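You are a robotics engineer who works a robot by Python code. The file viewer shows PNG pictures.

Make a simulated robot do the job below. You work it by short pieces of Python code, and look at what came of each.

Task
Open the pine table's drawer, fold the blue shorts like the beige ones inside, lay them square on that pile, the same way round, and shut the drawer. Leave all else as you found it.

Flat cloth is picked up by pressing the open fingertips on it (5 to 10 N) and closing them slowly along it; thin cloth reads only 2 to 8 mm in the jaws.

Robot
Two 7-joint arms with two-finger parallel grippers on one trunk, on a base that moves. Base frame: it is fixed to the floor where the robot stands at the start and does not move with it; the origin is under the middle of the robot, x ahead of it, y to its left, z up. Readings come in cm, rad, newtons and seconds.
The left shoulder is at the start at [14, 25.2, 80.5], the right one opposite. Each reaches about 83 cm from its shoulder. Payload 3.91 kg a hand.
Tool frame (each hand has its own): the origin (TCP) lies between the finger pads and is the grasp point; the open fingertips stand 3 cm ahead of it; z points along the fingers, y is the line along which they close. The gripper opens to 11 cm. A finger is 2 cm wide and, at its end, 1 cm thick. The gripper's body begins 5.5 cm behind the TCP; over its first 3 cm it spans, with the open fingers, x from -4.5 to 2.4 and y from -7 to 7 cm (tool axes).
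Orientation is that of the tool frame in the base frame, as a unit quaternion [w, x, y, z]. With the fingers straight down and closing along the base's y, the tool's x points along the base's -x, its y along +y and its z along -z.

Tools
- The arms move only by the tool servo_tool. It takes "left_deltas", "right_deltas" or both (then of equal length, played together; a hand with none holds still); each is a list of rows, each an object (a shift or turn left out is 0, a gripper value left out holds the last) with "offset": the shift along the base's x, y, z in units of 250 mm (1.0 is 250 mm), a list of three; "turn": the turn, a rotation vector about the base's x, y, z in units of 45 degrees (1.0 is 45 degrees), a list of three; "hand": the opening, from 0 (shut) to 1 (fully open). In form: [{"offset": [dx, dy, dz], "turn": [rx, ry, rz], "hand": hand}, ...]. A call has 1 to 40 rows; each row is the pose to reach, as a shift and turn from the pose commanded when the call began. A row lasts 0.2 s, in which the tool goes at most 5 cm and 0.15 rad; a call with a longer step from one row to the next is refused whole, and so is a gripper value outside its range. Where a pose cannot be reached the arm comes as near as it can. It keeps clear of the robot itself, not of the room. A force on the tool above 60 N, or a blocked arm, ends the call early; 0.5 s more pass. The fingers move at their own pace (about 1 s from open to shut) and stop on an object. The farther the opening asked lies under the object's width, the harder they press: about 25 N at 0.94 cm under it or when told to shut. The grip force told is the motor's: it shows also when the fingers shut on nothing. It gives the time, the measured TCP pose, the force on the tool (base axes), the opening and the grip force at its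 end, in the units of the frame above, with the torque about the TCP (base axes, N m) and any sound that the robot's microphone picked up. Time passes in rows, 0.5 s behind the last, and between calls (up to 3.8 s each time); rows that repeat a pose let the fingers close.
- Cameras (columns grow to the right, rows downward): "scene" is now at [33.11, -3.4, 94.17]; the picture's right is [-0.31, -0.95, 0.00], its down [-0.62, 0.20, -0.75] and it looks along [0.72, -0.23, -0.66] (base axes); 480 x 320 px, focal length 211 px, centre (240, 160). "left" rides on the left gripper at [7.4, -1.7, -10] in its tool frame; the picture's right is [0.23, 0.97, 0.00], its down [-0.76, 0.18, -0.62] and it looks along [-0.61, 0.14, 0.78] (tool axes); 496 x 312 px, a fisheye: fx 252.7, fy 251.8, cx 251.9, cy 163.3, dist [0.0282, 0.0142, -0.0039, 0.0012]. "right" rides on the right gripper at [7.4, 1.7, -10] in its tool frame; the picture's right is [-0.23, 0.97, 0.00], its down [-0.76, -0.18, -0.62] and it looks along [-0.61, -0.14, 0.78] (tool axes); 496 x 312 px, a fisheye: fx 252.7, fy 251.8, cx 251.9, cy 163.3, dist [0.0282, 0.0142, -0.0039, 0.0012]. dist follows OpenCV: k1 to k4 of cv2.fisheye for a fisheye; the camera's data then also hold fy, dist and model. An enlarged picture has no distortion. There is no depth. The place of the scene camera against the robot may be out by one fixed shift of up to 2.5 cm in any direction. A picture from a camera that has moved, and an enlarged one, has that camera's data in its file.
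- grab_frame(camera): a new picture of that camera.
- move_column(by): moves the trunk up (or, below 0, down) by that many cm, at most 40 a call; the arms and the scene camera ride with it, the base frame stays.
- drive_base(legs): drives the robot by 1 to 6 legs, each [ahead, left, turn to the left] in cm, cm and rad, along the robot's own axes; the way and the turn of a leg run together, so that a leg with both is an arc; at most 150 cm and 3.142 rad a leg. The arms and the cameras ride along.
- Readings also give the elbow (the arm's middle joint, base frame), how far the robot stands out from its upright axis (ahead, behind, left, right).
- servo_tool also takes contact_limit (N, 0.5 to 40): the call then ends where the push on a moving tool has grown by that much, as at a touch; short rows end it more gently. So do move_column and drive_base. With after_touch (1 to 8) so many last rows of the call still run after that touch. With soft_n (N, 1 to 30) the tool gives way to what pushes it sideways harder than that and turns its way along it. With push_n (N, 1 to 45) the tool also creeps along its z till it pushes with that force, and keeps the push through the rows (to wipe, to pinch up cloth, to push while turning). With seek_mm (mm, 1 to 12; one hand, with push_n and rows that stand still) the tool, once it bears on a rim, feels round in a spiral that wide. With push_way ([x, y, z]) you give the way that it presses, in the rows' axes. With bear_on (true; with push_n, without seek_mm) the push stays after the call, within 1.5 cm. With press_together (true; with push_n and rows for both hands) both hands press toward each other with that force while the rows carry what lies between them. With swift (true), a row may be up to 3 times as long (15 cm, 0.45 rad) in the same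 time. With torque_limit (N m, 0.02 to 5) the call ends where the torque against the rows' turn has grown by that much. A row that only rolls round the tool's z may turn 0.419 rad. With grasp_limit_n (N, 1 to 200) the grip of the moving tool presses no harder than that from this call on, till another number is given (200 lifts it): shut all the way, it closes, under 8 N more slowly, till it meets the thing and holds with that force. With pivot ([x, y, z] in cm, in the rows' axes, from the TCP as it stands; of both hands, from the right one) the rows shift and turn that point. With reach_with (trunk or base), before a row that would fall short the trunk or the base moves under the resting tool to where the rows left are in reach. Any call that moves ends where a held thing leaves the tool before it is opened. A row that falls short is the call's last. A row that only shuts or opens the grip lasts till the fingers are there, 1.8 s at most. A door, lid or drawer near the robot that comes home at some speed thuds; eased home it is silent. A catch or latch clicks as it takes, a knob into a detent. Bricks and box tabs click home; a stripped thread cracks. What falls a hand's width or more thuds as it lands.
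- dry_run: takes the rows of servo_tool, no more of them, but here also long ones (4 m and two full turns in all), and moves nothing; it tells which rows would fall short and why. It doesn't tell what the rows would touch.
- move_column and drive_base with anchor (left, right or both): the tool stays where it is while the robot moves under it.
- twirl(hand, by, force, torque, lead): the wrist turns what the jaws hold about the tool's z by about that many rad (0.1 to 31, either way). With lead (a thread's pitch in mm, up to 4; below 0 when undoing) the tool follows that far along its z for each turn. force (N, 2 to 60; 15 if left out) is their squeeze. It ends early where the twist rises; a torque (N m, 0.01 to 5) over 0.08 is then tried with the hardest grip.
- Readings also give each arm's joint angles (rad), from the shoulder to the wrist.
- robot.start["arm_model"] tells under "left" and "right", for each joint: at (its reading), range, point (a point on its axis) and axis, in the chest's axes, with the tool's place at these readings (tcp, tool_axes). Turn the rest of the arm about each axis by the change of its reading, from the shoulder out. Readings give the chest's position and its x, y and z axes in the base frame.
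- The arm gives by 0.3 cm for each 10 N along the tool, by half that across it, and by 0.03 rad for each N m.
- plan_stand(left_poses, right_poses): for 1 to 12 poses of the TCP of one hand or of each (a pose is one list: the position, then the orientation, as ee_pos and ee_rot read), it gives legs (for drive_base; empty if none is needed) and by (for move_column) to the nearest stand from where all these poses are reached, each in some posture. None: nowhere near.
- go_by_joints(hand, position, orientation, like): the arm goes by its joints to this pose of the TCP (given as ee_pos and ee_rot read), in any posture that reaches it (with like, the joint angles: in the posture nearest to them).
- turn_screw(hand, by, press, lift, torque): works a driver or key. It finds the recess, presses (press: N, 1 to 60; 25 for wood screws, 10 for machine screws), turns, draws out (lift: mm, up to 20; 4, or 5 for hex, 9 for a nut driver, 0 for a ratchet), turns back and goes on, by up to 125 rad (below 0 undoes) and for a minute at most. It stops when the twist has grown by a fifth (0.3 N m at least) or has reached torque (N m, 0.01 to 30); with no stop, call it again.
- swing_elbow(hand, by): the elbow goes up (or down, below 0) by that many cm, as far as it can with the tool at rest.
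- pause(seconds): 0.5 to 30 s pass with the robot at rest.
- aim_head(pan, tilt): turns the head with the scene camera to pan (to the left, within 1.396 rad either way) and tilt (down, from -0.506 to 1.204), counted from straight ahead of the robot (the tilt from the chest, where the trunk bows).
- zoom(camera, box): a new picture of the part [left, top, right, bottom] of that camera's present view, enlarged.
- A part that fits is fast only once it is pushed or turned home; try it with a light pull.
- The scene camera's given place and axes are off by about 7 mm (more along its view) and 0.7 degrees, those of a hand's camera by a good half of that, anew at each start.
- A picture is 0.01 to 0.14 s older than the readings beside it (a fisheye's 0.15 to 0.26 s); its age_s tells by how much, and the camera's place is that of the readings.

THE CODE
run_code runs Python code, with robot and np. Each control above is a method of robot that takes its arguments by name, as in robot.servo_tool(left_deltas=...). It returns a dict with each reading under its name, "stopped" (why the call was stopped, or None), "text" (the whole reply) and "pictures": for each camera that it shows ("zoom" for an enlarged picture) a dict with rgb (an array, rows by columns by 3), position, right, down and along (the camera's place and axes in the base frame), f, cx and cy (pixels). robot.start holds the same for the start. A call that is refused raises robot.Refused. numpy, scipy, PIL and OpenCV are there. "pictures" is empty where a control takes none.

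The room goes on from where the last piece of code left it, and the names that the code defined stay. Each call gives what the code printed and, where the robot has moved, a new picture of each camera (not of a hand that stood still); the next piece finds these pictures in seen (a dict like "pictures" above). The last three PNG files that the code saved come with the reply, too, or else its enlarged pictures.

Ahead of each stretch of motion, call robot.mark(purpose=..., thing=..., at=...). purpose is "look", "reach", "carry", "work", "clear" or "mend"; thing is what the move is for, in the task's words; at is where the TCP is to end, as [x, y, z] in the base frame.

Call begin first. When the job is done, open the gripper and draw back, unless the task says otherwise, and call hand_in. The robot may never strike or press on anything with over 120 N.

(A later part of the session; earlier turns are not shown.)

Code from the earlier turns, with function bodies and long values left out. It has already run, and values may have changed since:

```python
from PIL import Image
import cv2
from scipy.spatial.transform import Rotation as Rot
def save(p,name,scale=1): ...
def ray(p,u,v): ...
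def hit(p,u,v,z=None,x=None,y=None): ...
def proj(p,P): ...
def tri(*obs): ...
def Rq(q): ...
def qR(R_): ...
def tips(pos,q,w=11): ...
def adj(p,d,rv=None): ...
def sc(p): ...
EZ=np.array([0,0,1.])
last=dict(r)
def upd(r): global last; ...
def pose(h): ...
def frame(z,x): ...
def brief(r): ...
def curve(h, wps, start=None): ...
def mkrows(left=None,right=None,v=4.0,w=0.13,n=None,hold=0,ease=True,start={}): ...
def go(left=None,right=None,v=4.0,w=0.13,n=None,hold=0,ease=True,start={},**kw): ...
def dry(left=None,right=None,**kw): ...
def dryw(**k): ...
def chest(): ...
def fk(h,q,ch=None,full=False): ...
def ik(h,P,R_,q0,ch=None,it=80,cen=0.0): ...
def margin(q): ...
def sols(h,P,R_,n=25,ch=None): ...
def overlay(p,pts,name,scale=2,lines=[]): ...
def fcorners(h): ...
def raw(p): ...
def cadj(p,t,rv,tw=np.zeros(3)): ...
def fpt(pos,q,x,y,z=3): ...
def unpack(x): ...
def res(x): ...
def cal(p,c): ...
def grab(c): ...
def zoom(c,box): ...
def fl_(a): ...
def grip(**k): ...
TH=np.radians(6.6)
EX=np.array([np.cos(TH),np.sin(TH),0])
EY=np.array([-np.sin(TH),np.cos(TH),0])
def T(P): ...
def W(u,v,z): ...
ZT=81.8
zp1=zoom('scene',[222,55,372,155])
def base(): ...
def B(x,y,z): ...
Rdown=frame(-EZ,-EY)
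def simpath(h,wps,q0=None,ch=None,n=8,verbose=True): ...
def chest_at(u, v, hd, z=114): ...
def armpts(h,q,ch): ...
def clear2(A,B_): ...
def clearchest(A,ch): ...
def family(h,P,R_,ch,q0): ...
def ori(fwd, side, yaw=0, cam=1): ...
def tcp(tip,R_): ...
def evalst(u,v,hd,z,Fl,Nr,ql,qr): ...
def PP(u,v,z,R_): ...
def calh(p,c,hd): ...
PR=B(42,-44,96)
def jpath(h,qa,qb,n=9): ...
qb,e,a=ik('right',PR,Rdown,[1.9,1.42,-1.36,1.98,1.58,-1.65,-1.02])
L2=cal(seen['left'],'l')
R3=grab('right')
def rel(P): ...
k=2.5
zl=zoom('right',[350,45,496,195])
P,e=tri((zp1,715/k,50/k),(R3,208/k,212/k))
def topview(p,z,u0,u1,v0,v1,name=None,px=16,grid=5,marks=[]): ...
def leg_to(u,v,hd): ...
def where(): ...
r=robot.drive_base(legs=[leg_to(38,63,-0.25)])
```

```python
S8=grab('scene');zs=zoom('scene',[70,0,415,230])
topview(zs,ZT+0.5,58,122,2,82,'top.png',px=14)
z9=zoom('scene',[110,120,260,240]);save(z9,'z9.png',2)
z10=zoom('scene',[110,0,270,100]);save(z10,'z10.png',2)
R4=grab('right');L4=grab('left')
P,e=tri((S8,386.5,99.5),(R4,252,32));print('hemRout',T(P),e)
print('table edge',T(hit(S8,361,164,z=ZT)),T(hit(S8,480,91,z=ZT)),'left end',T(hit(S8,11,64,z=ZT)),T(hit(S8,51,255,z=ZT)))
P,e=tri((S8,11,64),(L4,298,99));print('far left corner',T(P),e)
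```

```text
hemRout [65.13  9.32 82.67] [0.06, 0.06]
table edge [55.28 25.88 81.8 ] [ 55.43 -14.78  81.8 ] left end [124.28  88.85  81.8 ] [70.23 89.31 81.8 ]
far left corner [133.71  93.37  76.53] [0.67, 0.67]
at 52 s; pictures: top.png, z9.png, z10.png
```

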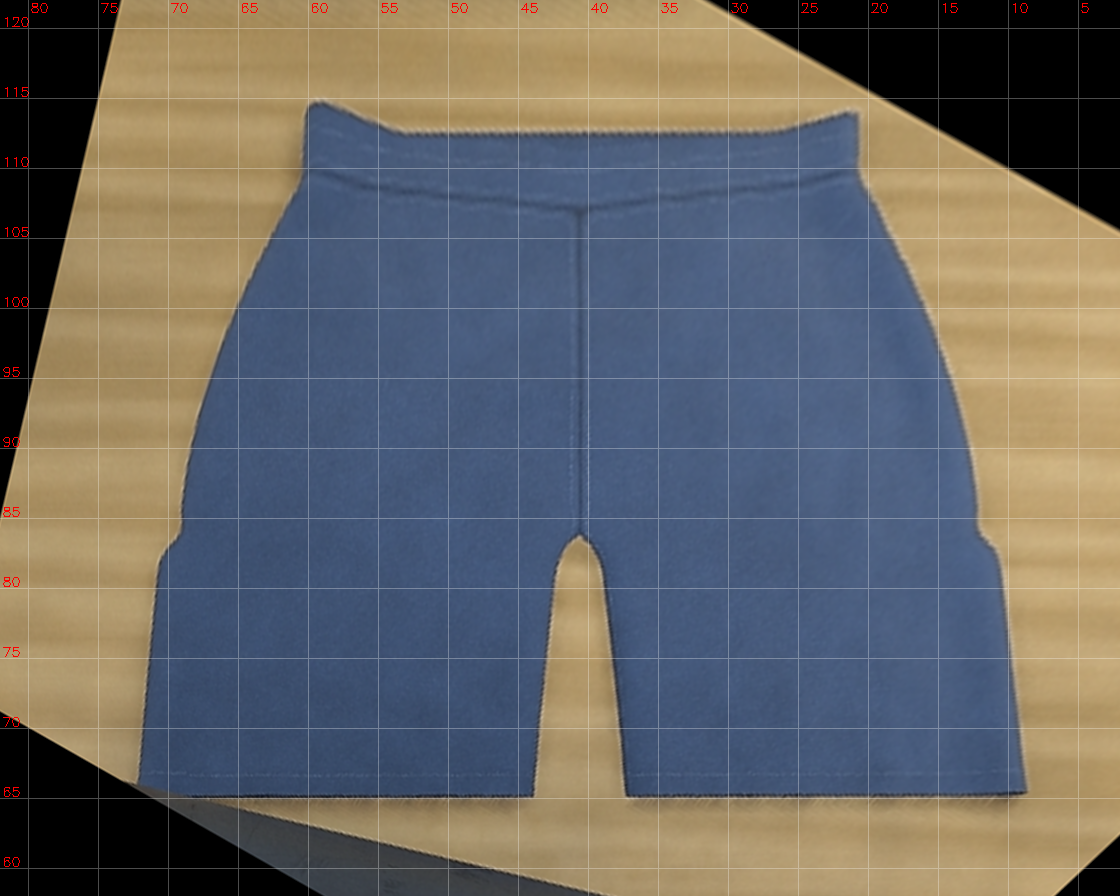

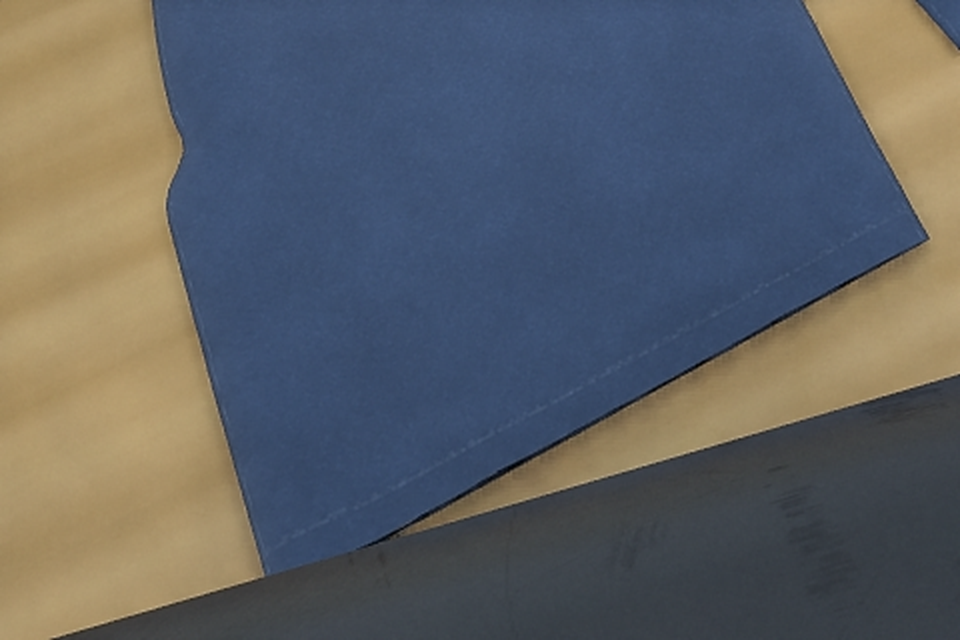

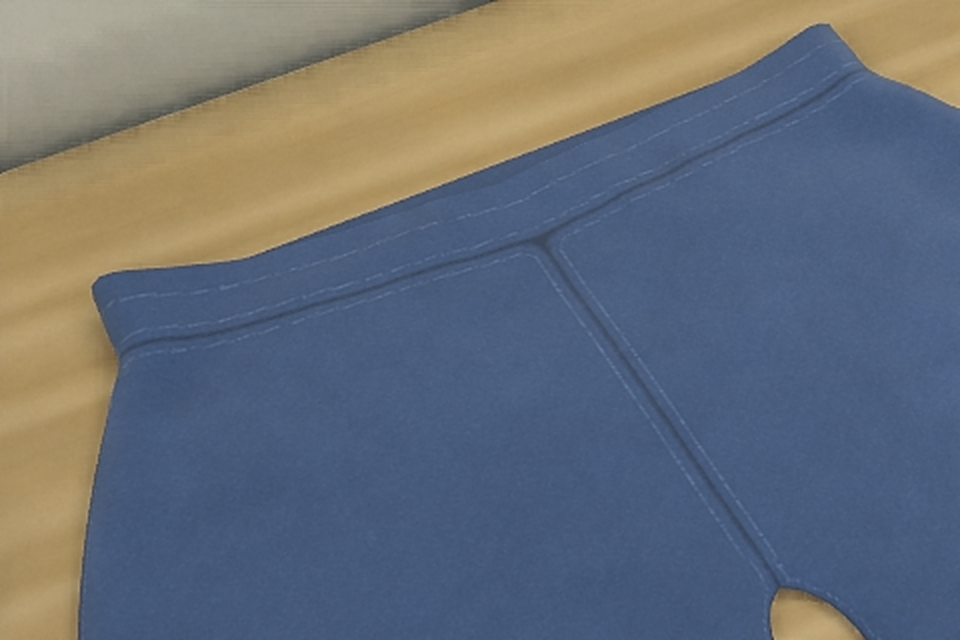

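```python
RF=ori(32,0);RN=ori(0,0)
def low(R_):
    # offset from TCP to the lowest edge of the fingertips (middle of the closing line)
    M=R_.as_matrix();sx=-np.sign(M[2,0]) if abs(M[2,0])>0.05 else 0
    return M@np.array([sx*0.9,0,3])
def at(u,v,z,R_): return W(u,v,z)-low(R_)
F0=at(110.0,58.45,ZT+0.4,RF);N0=at(68.3,70.05,ZT+0.4,RN)
wl=[(W(104,74,96),None),(W(106,65,94),RF),(F0+[0,0,5.5],None,0.5)]
wr=[(W(73,32,94),ori(0,0,yaw=55)),(W(73,56,92),ori(0,0,yaw=15)),(N0+[0,0,5.5],RN,0.5)]
ql=simpath('left',wl+[(F0,None)]);qr=simpath('right',wr+[(N0,None)])
ch=chest();A,B_=armpts('left',ql,ch),armpts('right',qr,ch);print(clear2(A,B_),clearchest(B_,ch))
d=dry(left=wl+[(F0,None)],right=wr+[(N0,None)])
```

```text
left [ 2.19  0.73 -1.84  1.73 -2.19  1.21 -1.71] err 0.01 0.0 margin 0.67 elbow [ 78.03 100.6  116.05]
left [ 2.13  0.45 -1.8   1.39 -2.    1.2  -1.85] err 0.0 0.0 margin 0.77 elbow [ 80.73  91.41 114.99]
left [ 2.04  0.19 -1.79  0.99 -1.98  1.13 -1.95] err 0.0 0.0 margin 0.59 elbow [ 80.81  82.73 112.16]
left [ 1.95  0.16 -1.82  0.93 -2.03  1.05 -1.93] err 0.01 0.0 margin 0.56 elbow [ 80.46  81.78 109.15]
right [ 1.89  0.91 -1.38  2.1   1.52 -1.67 -0.01] err 0.0 0.0 margin 0.33 elbow [ 52.68   8.96 109.99]
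right [ 1.87  0.23 -1.46  1.95  1.43 -1.7   1.21] err 0.0 0.0 margin 0.3 elbow [ 66.94  25.95 107.37]
right [ 1.83 -0.18 -1.51  1.76  1.37 -1.71  1.69] err 0.0 0.0 margin 0.22 elbow [ 68.89  39.4  106.06]
right [ 1.75 -0.17 -1.61  1.72  1.28 -1.63  1.66] err 0.01 0.0 margin 0.23 elbow [ 68.21  39.19 103.36]
3.7988698319554555 7.78950928054897
20 rows: every row is in reach
at 52 s; pictures: scene
```

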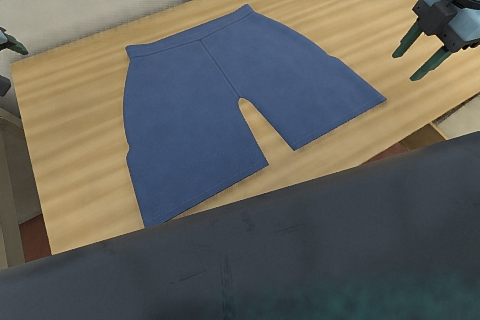

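```python
robot.mark(purpose='reach',thing='blue shorts',at=fl_(N0))
r=go(left=wl,right=wr);where()
L5=grab('left');R5=grab('right')
def tipfoot(h,z):
    p,R_=pose(h);w=last[h+'_grip_width'];c=p+low(R_);y=R_.as_matrix()[:,1];x=np.cross(y,-EZ)
    out=[]
    for sg in (1,-1):
        q=[c+y*sg*(w/2+b)+x*a for a,b in ((-1,0),(1,0),(1,1),(-1,1),(-1,0))]
        out.append([np.r_[p_[:2],z] for p_ in q])
    return out
overlay(L5,[],'l5.png',lines=tipfoot('left',ZT+0.6));overlay(R5,[],'r5.png',lines=tipfoot('right',ZT+0.6))
```

```text
t 55.5 stopped None
  left [101.7, 70.6, 90.77] [0.275, -0.055, 0.96, 0.016] F [-0.1, 0.4, -0.7] T [-0.04, -0.05, -0.02] w 5.42 gf 0.0 el [70.8, 91.63, 111.9]
  right [59.82, 77.44, 90.68] [0.0, -0.057, 0.998, -0.002] F [0.4, -0.2, -0.1] T [0.02, 0.07, 0.01] w 5.37 gf 0.0 el [63.91, 47.12, 105.9]
   left joints allow a turn about the tool's z of: [1.047, -5.236]
   right joints allow a turn about the tool's z of: [1.396, -4.712]
   robot x, y, heading: [28.31, 67.74, -0.115]
   stops so far: 1
base [35.91 64.04] -0.23 L [109.14  58.44  90.77] R [68.32 70.05 90.68] [2.033, 0.192, -1.766, 0.997, -1.995, 1.14, -1.955] [1.82, -0.182, -1.506, 1.754, 1.367, -1.716, 1.686]
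at 55 s; pictures: scene, right, left, l5.png, r5.png
```

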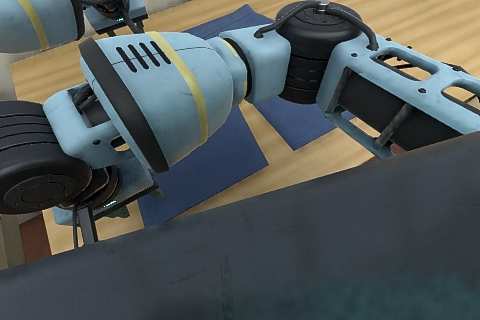

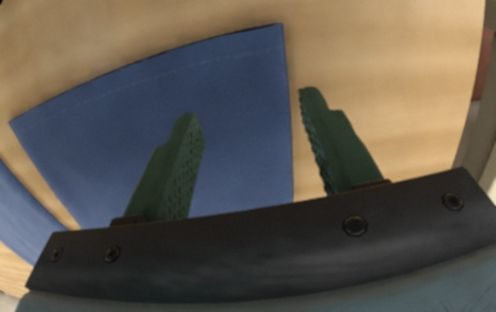

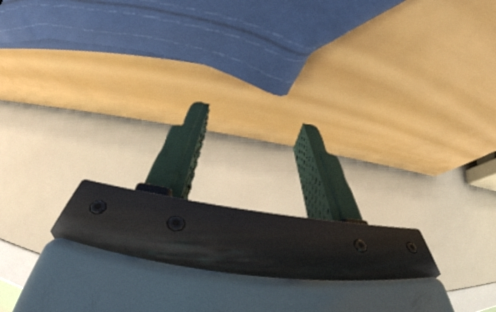

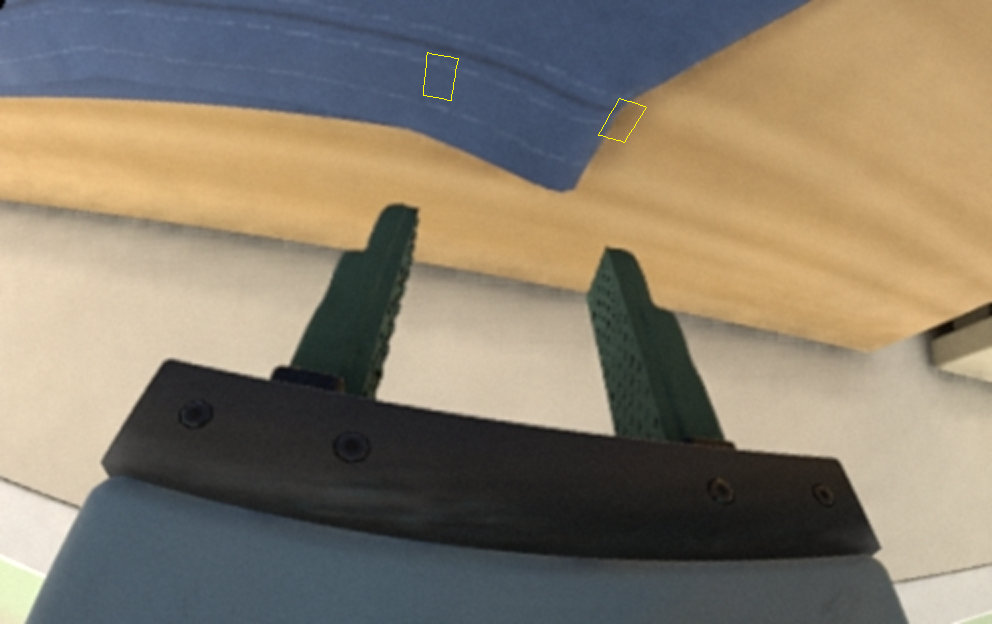

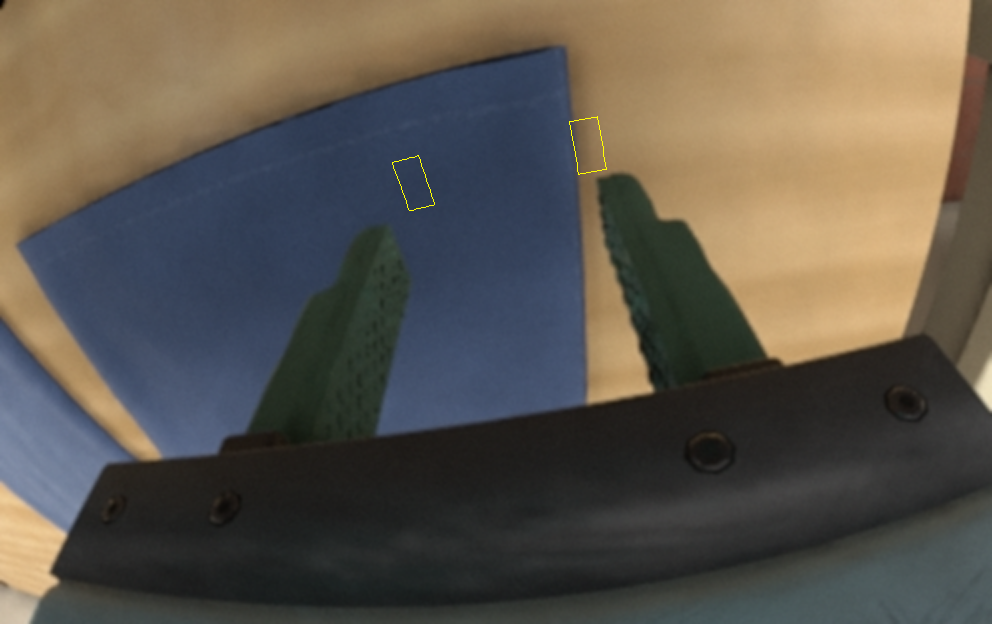

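```python
for nm,o in {'waist corner':((L5,286,95),(z10,96/2,278/2)),'waist notch':((L5,309,53),(z10,119/2,362/2)),'waist bend':((L5,206,64),(z10,247/2,258/2)),'hemLin':((R5,9,122),(z9,929/2,239/2))}.items():
    P,e=tri(*o);print(nm,T(P),e)
for z in (82,82.5,83,83.5):
    print(z,'hem corner',T(hit(R5,283,23,z=z)),'edge',T(hit(R5,287,75,z=z)),'in',T(hit(R5,9,122,z=z)),'| waist',T(hit(L5,286,95,z=z)),T(hit(L5,309,53,z=z)))
```

```text
waist corner [108.05  59.48  87.24] [0.12, 0.12]
waist notch [107.88  60.56  83.66] [0.29, 0.29]
waist bend [122.88  52.65  74.28] [0.46, 0.46]
hemLin [64.96 43.7  81.47] [0.32, 0.32]
82 hem corner [64.8  73.15 82.  ] edge [68.54 72.75 82.  ] in [64.57 44.68 82.  ] | waist [115.16  61.47  82.  ] [109.69  61.41  82.  ]
82.5 hem corner [64.73 73.11 82.5 ] edge [68.36 72.72 82.5 ] in [64.5  45.46 82.5 ] | waist [114.5   61.28  82.5 ] [109.24  61.22  82.5 ]
83 hem corner [64.65 73.06 83.  ] edge [68.18 72.69 83.  ] in [64.43 46.23 83.  ] | waist [113.84  61.1   83.  ] [108.78  61.04  83.  ]
83.5 hem corner [64.58 73.02 83.5 ] edge [68.   72.66 83.5 ] in [64.36 47.01 83.5 ] | waist [113.18  60.92  83.5 ] [108.33  60.86  83.5 ]
at 55 s; pictures: none, as the robot has not moved
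```

```python
F0=at(110.5,59.4,ZT+0.4,RF);N0=at(68.3,71.1,ZT+0.4,RN)
robot.mark(purpose='reach',thing='blue shorts',at=fl_(N0))
r=go(left=[(F0+[0,0,3],RF),(F0+[0,0,1.0],None)],right=[(N0+[0,0,3],RN),(N0+[0,0,1.0],None)],v=1.8)
still=[{'offset':[0,0,0]} for _ in range(4)]
try:
    r=robot.servo_tool(left_deltas=still,right_deltas=still,push_n=7,push_way=[0,0,-1]);brief(r);where()
except robot.Refused as e: print('refused',e)
for h in ('left','right'): print(h,T(pose(h)[0]+low(pose(h)[1])))
```

```text
t 57.0 stopped None
  left [102.12, 71.64, 86.22] [0.276, -0.056, 0.959, 0.016] F [-0.2, 0.4, -0.9] T [-0.04, -0.09, -0.02] w 5.42 gf 0.1 el [70.61, 91.41, 109.51]
  right [59.61, 78.48, 86.2] [0.0, -0.058, 0.998, -0.001] F [0.4, 0.0, 0.1] T [-0.01, 0.06, 0.01] w 5.37 gf 0.0 el [63.1, 47.9, 103.59]
   left joints allow a turn about the tool's z of: [1.047, -5.236]
   right joints allow a turn about the tool's z of: [1.396, -4.712]
   robot x, y, heading: [28.31, 67.74, -0.115]
   stops so far: 1
t 58.1 stopped None
  left [102.11, 71.65, 85.66] [0.278, -0.057, 0.959, 0.013] F [-0.5, 1.3, 6.8] T [-0.19, -0.12, -0.02] w 5.4 gf 0.1 el [70.5, 91.41, 109.11]
  right [59.58, 78.47, 85.36] [0.001, -0.058, 0.998, -0.002] F [-0.6, 0.4, 4.4] T [-0.1, 0.06, -0.01] w 5.35 gf 0.1 el [63.01, 47.91, 103.21]
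   left joints allow a turn about the tool's z of: [1.047, -5.236]
   right joints allow a turn about the tool's z of: [1.571, -4.712]
   robot x, y, heading: [28.31, 67.74, -0.115]
   stops so far: 1
base [35.91 64.04] -0.23 L [109.67  59.44  85.66] R [68.2  71.1  85.36] [1.95, 0.185, -1.792, 0.937, -2.042, 1.045, -1.946] [1.738, -0.201, -1.602, 1.691, 1.274, -1.641, 1.658]
left [110.51  59.42  82.64]
right [68.21 71.09 82.36]
at 58 s; pictures: scene, right, left
```

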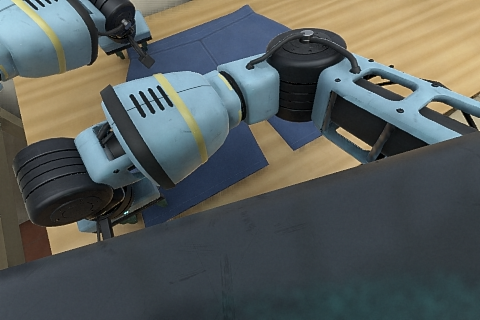

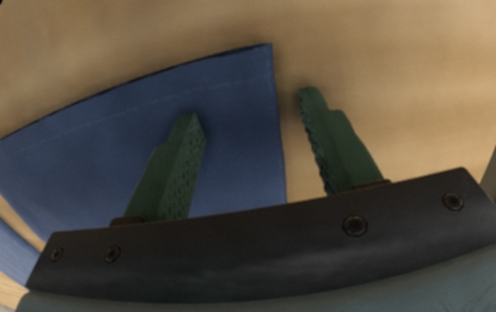

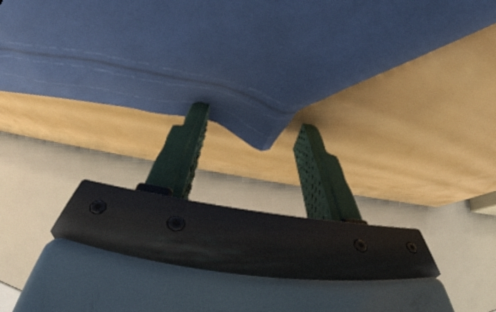

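```python
def pinchrows(w0,shift,step=0.5):
    ws=list(np.arange(w0-step,1.45,-step))+[0.0,0.0,0.0,0.0]
    return [{'offset':[float(a) for a in np.array(shift)*(w0-max(w,0.6))/(w0-0.6)/25],'hand':float(w/11)} for w in ws]
robot.mark(purpose='work',thing='blue shorts',at=fl_(pose('right')[0]-2.3*EY))
rw=pinchrows(5.4,-2.3*EY)
r=robot.servo_tool(left_deltas=rw,right_deltas=rw,push_n=7,push_way=[0,0,-1]);brief(r);where()
save(grab('left'),'l.png',2);save(grab('right'),'r.png',2)
```

```text
t 60.4 stopped None
  left [102.38, 69.41, 85.67] [0.276, -0.055, 0.959, 0.017] F [-2.0, 2.4, 6.8] T [-0.02, -0.08, -0.01] w 0.73 gf 16.4 el [70.29, 88.49, 108.8]
  right [59.89, 76.33, 85.42] [0.003, -0.057, 0.998, 0.003] F [1.4, 1.9, 6.6] T [0.0, 0.02, 0.02] w 0.37 gf 9.1 el [63.32, 45.5, 103.0]
   left joints allow a turn about the tool's z of: [1.047, -5.236]
   right joints allow a turn about the tool's z of: [1.571, -4.712]
   robot x, y, heading: [28.31, 67.74, -0.115]
   stops so far: 1
base [35.91 64.04] -0.23 L [109.68  57.18  85.67] R [68.27 68.94 85.42] [1.939, 0.099, -1.785, 0.827, -2.023, 1.054, -1.981] [1.738, -0.131, -1.597, 1.766, 1.265, -1.639, 1.662]
at 60 s; pictures: scene, right, left, l.png, r.png
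```

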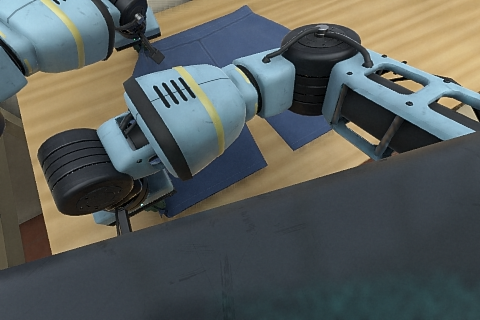

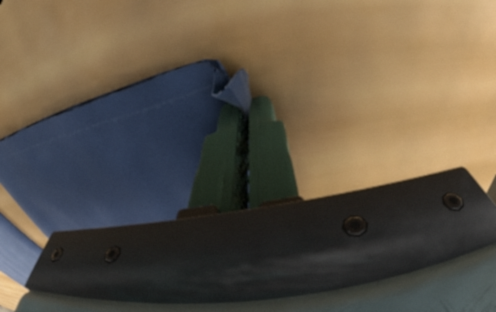

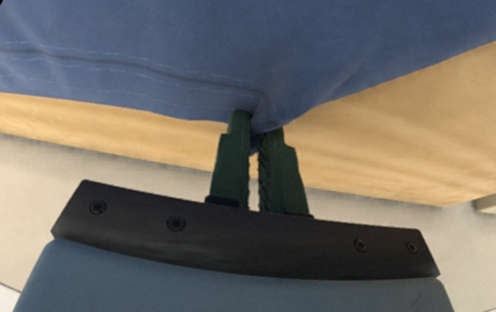

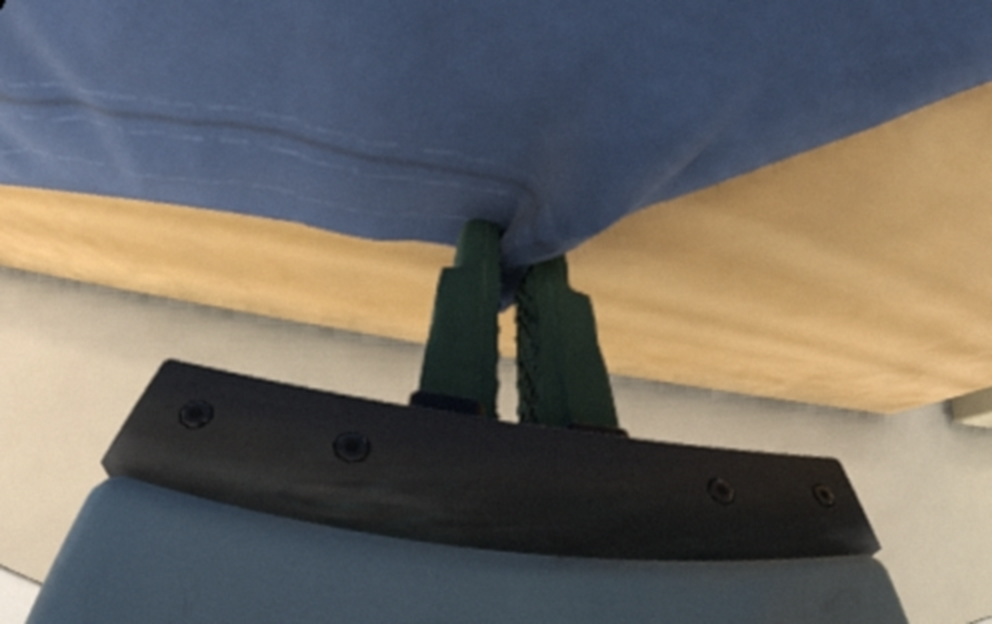

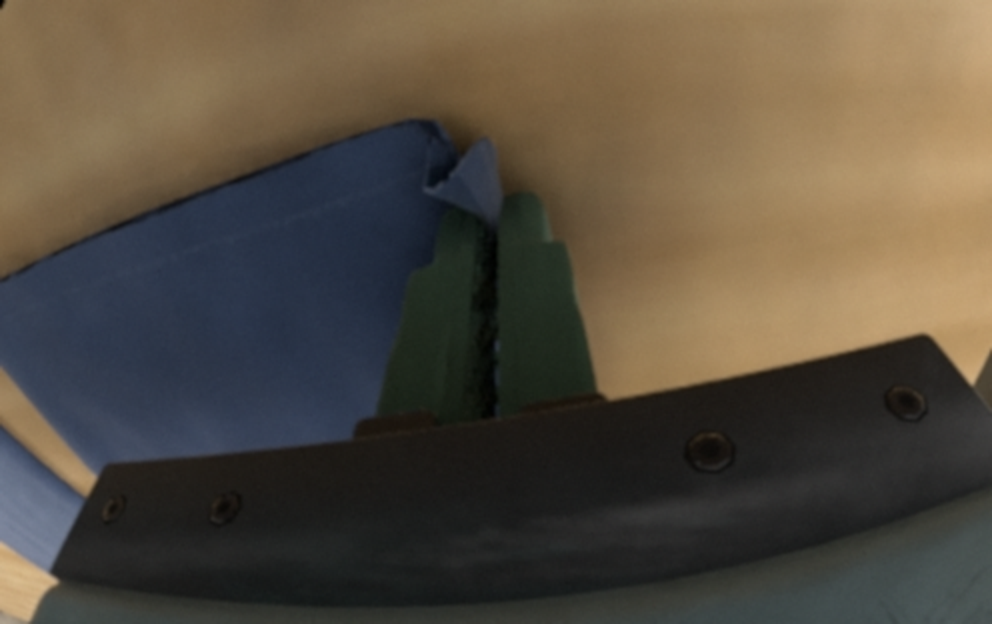

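```python
def tip(h):
    p,R_=pose(h);return T(p+3*R_.as_matrix()[:,2])
tF,tN=tip('left'),tip('right');print(tF,tN,np.linalg.norm(tF-tN))
AX=40.9
def arc(t0,deg,hf=0.72,zend=2.6,du=0):
    th=np.radians(deg);r_=t0[1]-AX
    return np.array([t0[0]+du*np.sin(th),AX+r_*np.cos(th),t0[2]+hf*r_*np.sin(th)*(1 if deg<=90 else 1)+zend*max(0,(deg-90)/90)])
def wp(t,R_): return (tcp(W(*t),R_),R_)
ph1=[(15,22,0,2),(32,45,0,6),(45,66,0,10),(55,85,0,15)]
ph3=[(85,105,6,21),(115,127,14,28),(145,150,22,35),(165,167,27,39)]
def mk(ph):
    wl=[wp(arc(tF,a,du=-0.7),ori(32,sl_)) for a,b,sl_,sr_ in ph];wr=[wp(arc(tN,b,du=0.7),ori(0,sr_)) for a,b,sl_,sr_ in ph]
    print('hand gaps',[round(float(np.linalg.norm(arc(tF,a,du=-0.7)-arc(tN,b,du=0.7))),1) for a,b,_,_ in ph]);return wl,wr
wl1,wr1=mk(ph1);wl3,wr3=mk(ph3+[(180,180,30,40)])
def simboth(wl,wr,ql,qr,ch):
    for a_,b_ in zip(wl,wr):
        ql=simpath('left',[a_],ql,ch,verbose=False);qr=simpath('right',[b_],qr,ch,verbose=False)
        rep(ql,qr,ch,a_[0],b_[0])
    return ql,qr
def rep(ql,qr,ch,pl,pr):
    A,B_=armpts('left',ql,ch),armpts('right',qr,ch)
    print('L',ql,'e%.1f'%np.linalg.norm(fk('left',ql,ch)[0]-pl),'R',qr,'e%.1f'%np.linalg.norm(fk('right',qr,ch)[0]-pr),'aa%.1f cl%.1f cr%.1f'%(clear2(A,B_),clearchest(A,ch),clearchest(B_,ch)))
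def simdrive(a_,b_,ql,qr,s0,s1,n=4):
    for t in np.linspace(0,1,4*n+1)[1:]:
        ch=chest_at(*(np.array(s0)+(np.array(s1)-s0)*t));ql=ik('left',a_[0],a_[1],ql,ch,it=15)[0];qr=ik('right',b_[0],b_[1],qr,ch,it=15)[0]
        if round(t*4*n)%4==0: rep(ql,qr,ch,a_[0],b_[0])
    return ql,qr,ch
ql,qr=simboth(wl1,wr1,last['left_joint angles'],last['right_joint angles'],chest());print('drive')
ql,qr,ch=simdrive(wl1[-1],wr1[-1],ql,qr,[35.9,64,-0.23],[35,28,-0.4]);print('ph3')
ql,qr=simboth(wl3,wr3,ql,qr,ch)
d=dry(left=wl1,right=wr1,v=3)
```

```text
[111.27  57.19  83.13] [68.29 68.96 82.42] 44.57657678780198
hand gaps [43.9, 43.2, 42.9, 43.4]
hand gaps [43.2, 43.3, 43.7, 44.2, 44.6]
L [ 1.99  0.11 -1.77  0.86 -2.    1.1  -1.99] e0.0 R [ 1.84 -0.07 -1.44  1.87  1.4  -1.73  1.68] e0.0 aa5.0 cl12.0 cr5.3
L [ 2.03  0.06 -1.74  0.82 -1.97  1.15 -2.02] e0.0 R [ 1.9   0.12 -1.27  2.03  1.55 -1.79  1.65] e0.0 aa8.4 cl11.0 cr3.6
L [ 2.05 -0.03 -1.72  0.71 -1.94  1.17 -2.06] e0.0 R [ 1.9   0.39 -1.1   2.15  1.69 -1.82  1.53] e0.0 aa11.9 cl9.6 cr4.3
L [ 2.06 -0.13 -1.7   0.55 -1.92  1.18 -2.13] e0.0 R [ 1.83  0.69 -0.94  2.2   1.81 -1.82  1.29] e0.0 aa16.2 cl8.2 cr6.6
drive
L [ 2.11  0.31 -1.75  1.13 -1.97  1.22 -1.93] e0.0 R [ 1.9   0.38 -1.06  2.12  1.72 -1.77  1.47] e0.0 aa18.6 cl14.8 cr4.7
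L [ 2.14  0.64 -1.77  1.41 -2.    1.2  -1.93] e0.0 R [ 1.95  0.08 -1.15  1.96  1.64 -1.73  1.56] e0.0 aa18.5 cl20.5 cr1.6
L [ 2.16  0.93 -1.79  1.57 -2.    1.16 -2.02] e0.0 R [ 2.01 -0.21 -1.22  1.72  1.58 -1.67  1.57] e0.0 aa12.7 cl25.4 cr-0.6
L [ 2.18  1.2  -1.8   1.63 -1.98  1.11 -2.19] e0.0 R [ 2.21 -0.37 -1.35  1.41  1.71 -1.48  1.5 ] e5.1 aa10.0 cl29.4 cr1.5
ph3
L [ 2.22  0.98 -1.8   1.61 -2.02  1.28 -2.06] e0.0 R [ 2.11 -0.13 -1.33  1.76  1.7  -1.42  1.5 ] e0.0 aa13.5 cl26.2 cr-0.1
L [ 2.2   0.7  -1.83  1.46 -2.05  1.41 -1.99] e0.0 R [ 1.96  0.22 -1.3   2.    1.69 -1.35  1.37] e0.0 aa19.8 cl21.5 cr5.1
L [ 2.13  0.43 -1.87  1.21 -2.06  1.47 -2.  ] e0.0 R [ 1.77  0.51 -1.29  2.09  1.68 -1.25  1.12] e0.0 aa20.5 cl16.9 cr10.9
L [ 2.07  0.28 -1.91  1.03 -2.08  1.47 -2.03] e0.0 R [ 1.63  0.63 -1.31  2.07  1.67 -1.17  0.93] e0.0 aa21.0 cl14.6 cr14.6
L [ 2.01  0.21 -1.94  0.91 -2.1   1.46 -2.06] e0.0 R [ 1.55  0.65 -1.35  2.03  1.63 -1.12  0.83] e0.0 aa21.1 cl13.7 cr16.8
14 rows: every row is in reach
at 60 s; pictures: scene
```

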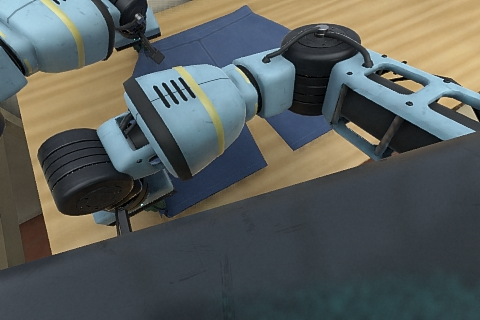

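```python
robot.mark(purpose='work',thing='blue shorts',at=fl_(wr1[-1][0]))
r=go(left=wl1,right=wr1,v=2.8);where()
save(grab('scene'),'s.png',2)
```

```text
t 63.9 stopped None
  left [102.64, 62.41, 94.79] [0.276, -0.056, 0.959, 0.014] F [-0.8, 0.1, -1.4] T [-0.03, -0.06, 0.0] w 0.43 gf 25.2 el [69.03, 81.09, 112.7]
  right [63.63, 50.1, 105.08] [-0.01, -0.059, 0.99, 0.127] F [0.7, 0.1, -0.5] T [0.0, 0.04, 0.02] w 0.29 gf 6.3 el [55.41, 18.31, 111.59]
   left joints allow a turn about the tool's z of: [0.873, -5.236]
   right joints allow a turn about the tool's z of: [1.745, -4.189]
   robot x, y, heading: [28.31, 67.74, -0.115]
   stops so far: 1
base [35.91 64.04] -0.23 L [109.13  50.2   94.79] R [ 68.97  42.45 105.08] [2.053, -0.127, -1.71, 0.559, -1.922, 1.175, -2.119] [1.943, 0.747, -1.084, 2.201, 1.847, -1.71, 1.26]
at 64 s; pictures: scene, right, left, s.png
```

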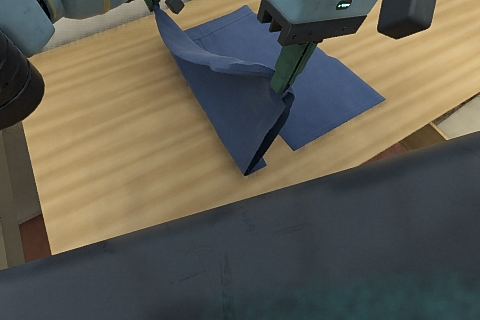

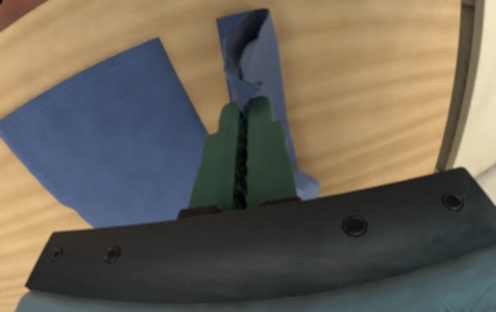

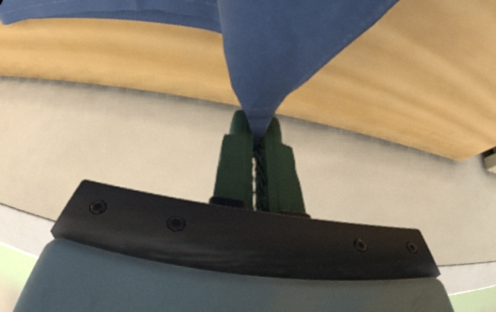

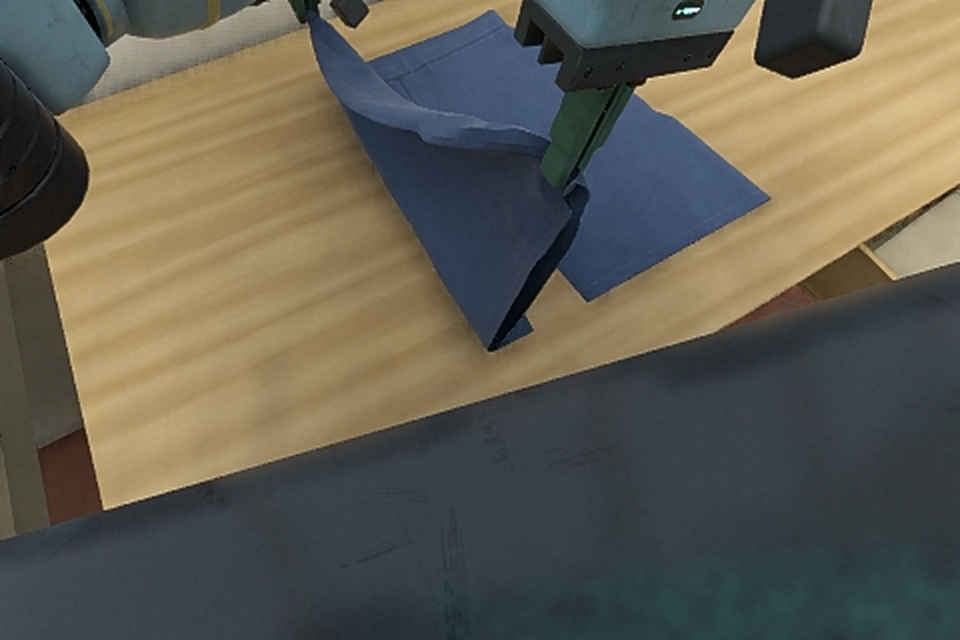

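```python
robot.mark(purpose='work',thing='blue shorts',at=fl_(pose('right')[0]-13*EY))
r=robot.drive_base(legs=[leg_to(35.3,51,-0.23)]);brief(r);where()
if r['stopped'] is None:
    r=robot.drive_base(legs=[leg_to(35,28,-0.4)],anchor='both');brief(r);where()
save(grab('scene'),'s.png',2)
```

```text
t 66.1 stopped None
  left [103.46, 49.6, 94.78] [0.276, -0.056, 0.959, 0.015] F [-0.8, 0.0, -1.0] T [-0.01, -0.09, 0.0] w 0.43 gf 24.9 el [69.81, 68.29, 112.7]
  right [64.47, 37.27, 105.09] [-0.011, -0.058, 0.99, 0.131] F [0.7, 0.3, -0.7] T [-0.03, 0.02, 0.01] w 0.29 gf 6.6 el [56.09, 5.41, 111.49]
   robot x, y, heading: [28.79, 54.87, -0.108]
   stops so far: 1
base [34.91 51.2 ] -0.223 L [108.48  37.38  94.78] R [ 68.33  29.61 105.09] [2.053, -0.127, -1.71, 0.56, -1.922, 1.173, -2.117] [1.937, 0.752, -1.08, 2.199, 1.85, -1.705, 1.255]
t 71.3 stopped None
  left [103.88, 49.57, 94.75] [0.276, -0.054, 0.96, 0.015] F [-0.3, 0.0, -1.0] T [-0.01, -0.03, 0.0] w 0.43 gf 24.3 el [73.78, 71.71, 114.5]
  right [64.9, 37.35, 105.05] [-0.011, -0.058, 0.989, 0.133] F [0.7, -0.2, -0.5] T [0.03, 0.03, 0.02] w 0.29 gf 6.2 el [64.19, 2.9, 114.5]
   robot x, y, heading: [31.93, 31.71, -0.292]
   stops so far: 1
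base [35.36 27.83] -0.407 L [108.89  37.3   94.75] R [ 68.76  29.64 105.05] [2.149, 0.932, -1.775, 1.607, -2.039, 1.203, -1.939] [2.07, -0.115, -1.271, 1.785, 1.679, -1.59, 1.508]
at 71 s; pictures: scene, right, left, s.png
```

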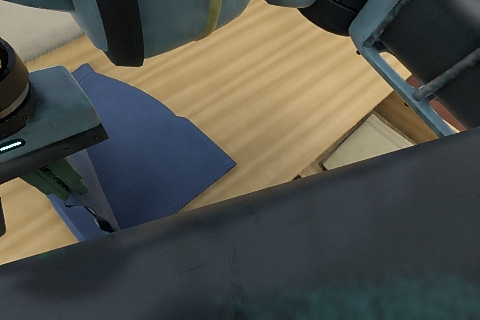

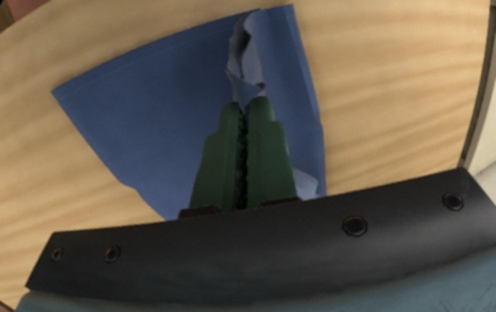

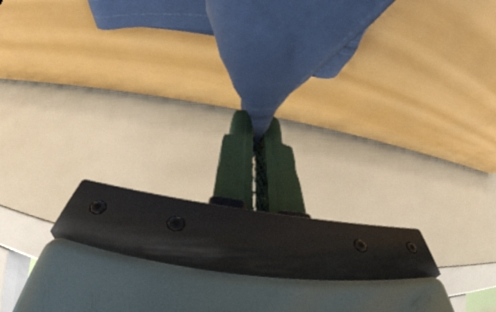

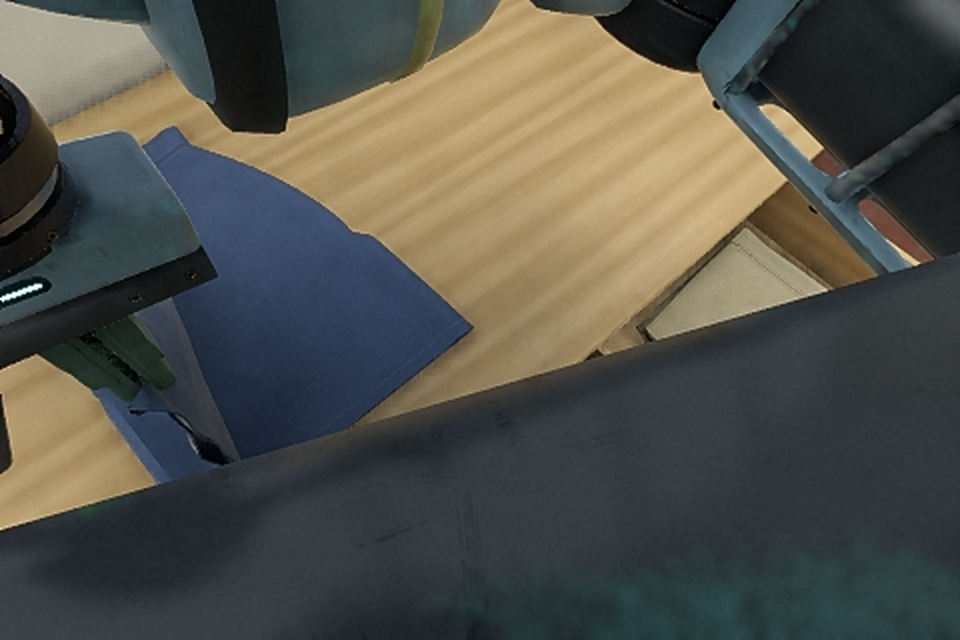

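```python
R6=grab('right');L6=grab('left');S9=grab('scene')
save(R6,'r.png',2.5);save(L6,'l.png',2.5)
print('hem out R',T(hit(R6,51,92,z=82.7)),'scene',T(hit(S9,237,163.5,z=82.5)))
print('upper inner corner',T(hit(R6,293,4,z=82.8)))
print('waist R',T(hit(L6,99,29,z=83.5)),T(hit(S9,88,63.5,z=83.8)))
topview(R6,82.6,58,95,2,50,'top.png',px=18)
print(tip('left'),tip('right'))
```

```text
hem out R [65.24  9.77 82.7 ] scene [65.53  8.37 82.5 ]
upper inner corner [65.27 42.11 82.8 ]
waist R [113.13  22.61  83.5 ] [111.17  20.65  83.8 ]
[110.48  37.29  92.21] [ 68.74  30.44 102.16]
at 72 s; pictures: r.png, l.png, top.png
```

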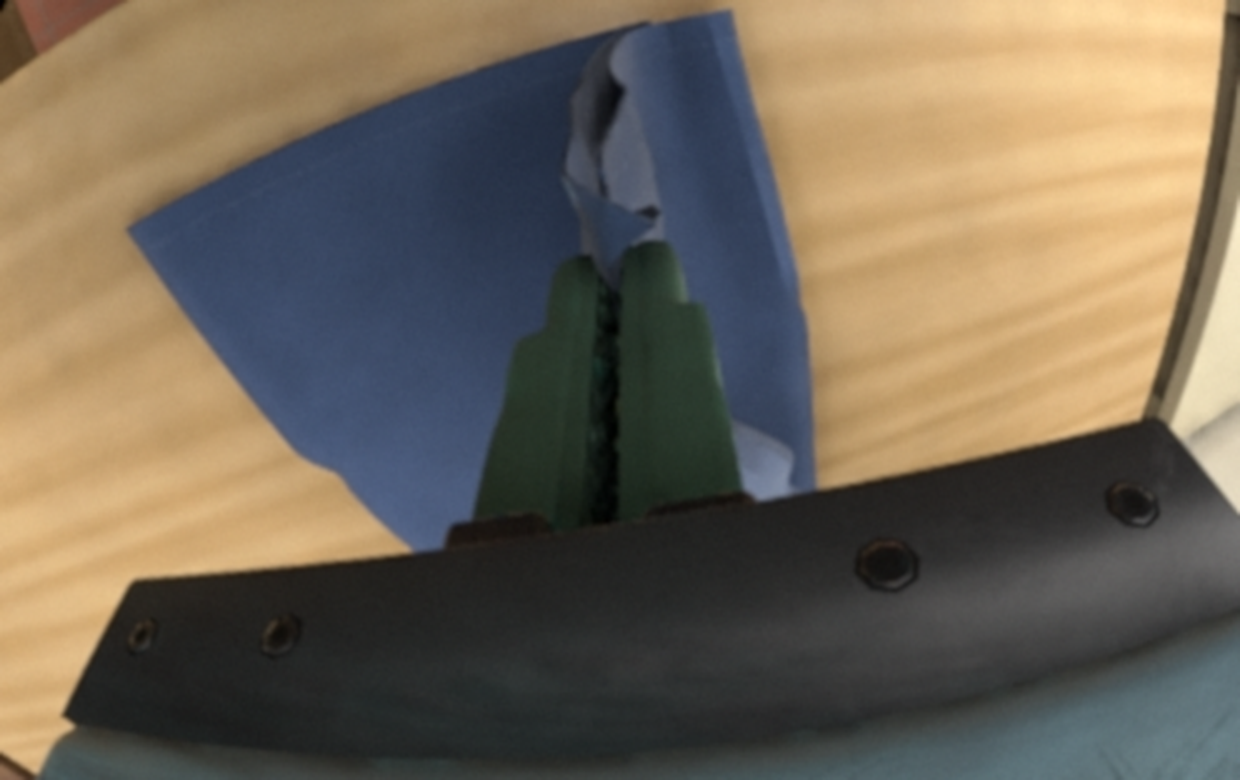

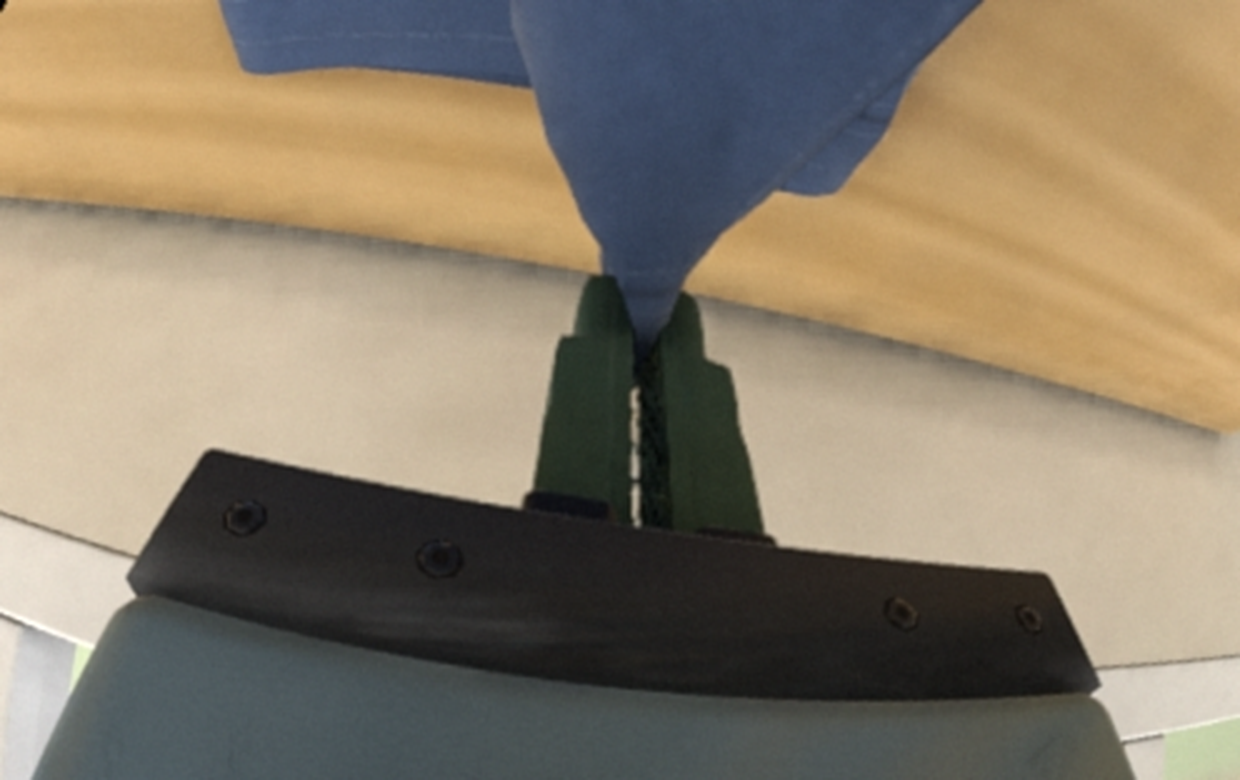

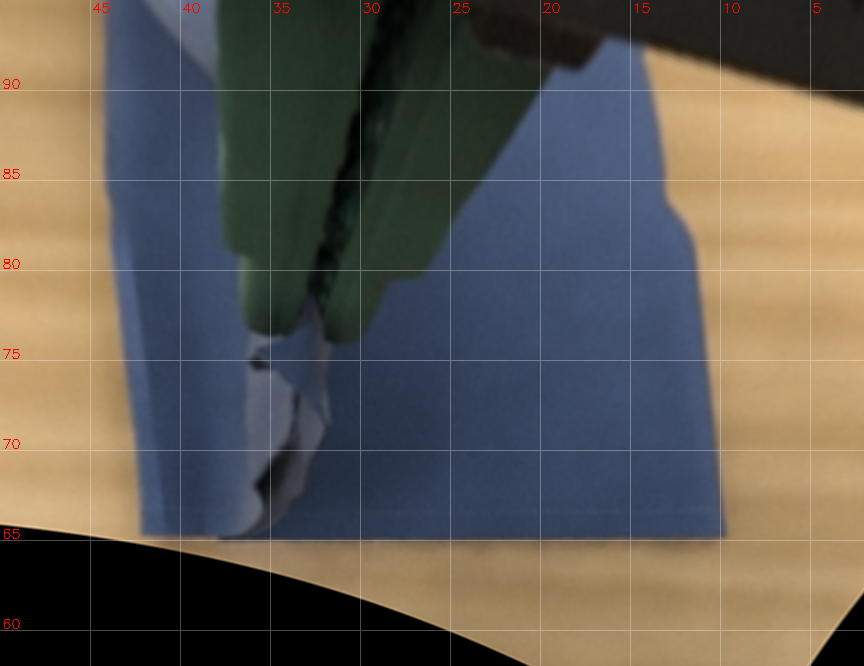

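```python
wl=[wp((110.7,32.5,91.6),ori(32,12)),wp((111.0,28.0,88.6),ori(32,23)),wp((111.3,25.2,85.2),ori(32,30))]
wr=[wp((68.7,22.0,97.0),ori(0,27)),wp((68.5,16.2,90.5),ori(0,37)),wp((68.3,13.6,85.2),ori(0,42))]
ql,qr=simboth(wl,wr,last['left_joint angles'],last['right_joint angles'],chest())
d=dry(left=wl,right=wr,v=2.5)
if 'every row' in d['text']:
    robot.mark(purpose='work',thing='blue shorts',at=fl_(wr[-1][0]))
    r=go(left=wl,right=wr,v=2.5);where()
    r=robot.aim_head(pan=0.3,tilt=1.0);upd(r)
    save(grab('scene'),'s.png',2.5);save(grab('right'),'r.png',2);save(grab('left'),'l.png',2)
```

```text
L [ 2.15  0.69 -1.83  1.46 -2.07  1.37 -1.93] e0.0 R [ 1.84  0.25 -1.25  2.04  1.61 -1.44  1.35] e0.0 aa20.6 cl21.4 cr6.4
L [ 2.1   0.44 -1.89  1.22 -2.1   1.45 -1.96] e0.0 R [ 1.61  0.52 -1.24  2.09  1.59 -1.27  1.05] e0.0 aa21.5 cl17.2 cr12.5
L [ 2.01  0.25 -1.94  0.97 -2.11  1.47 -2.03] e0.0 R [ 1.46  0.62 -1.25  2.04  1.6  -1.17  0.83] e0.0 aa21.3 cl14.4 cr16.4
12 rows: every row is in reach
t 74.7 stopped None
  left [106.2, 36.4, 87.33] [0.251, 0.018, 0.931, 0.263] F [-0.9, 0.7, -0.7] T [-0.05, -0.01, -0.01] w 0.43 gf 25.1 el [78.51, 50.1, 110.5]
  right [66.53, 19.42, 87.44] [-0.019, -0.053, 0.932, 0.357] F [0.7, 0.3, -0.1] T [0.0, 0.04, 0.01] w 0.3 gf 6.6 el [49.31, -17.5, 97.7]
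   left joints allow a turn about the tool's z of: [1.047, -5.236]
   right joints allow a turn about the tool's z of: [2.094, -3.84]
   robot x, y, heading: [31.93, 31.71, -0.292]
   stops so far: 1
base [35.36 27.83] -0.407 L [109.68  23.95  87.33] R [68.32 11.64 87.44] [2.011, 0.253, -1.925, 0.97, -2.121, 1.47, -2.032] [1.459, 0.623, -1.244, 2.039, 1.599, -1.171, 0.834]
at 76 s; pictures: scene, right, left, s.png, r.png, l.png
```

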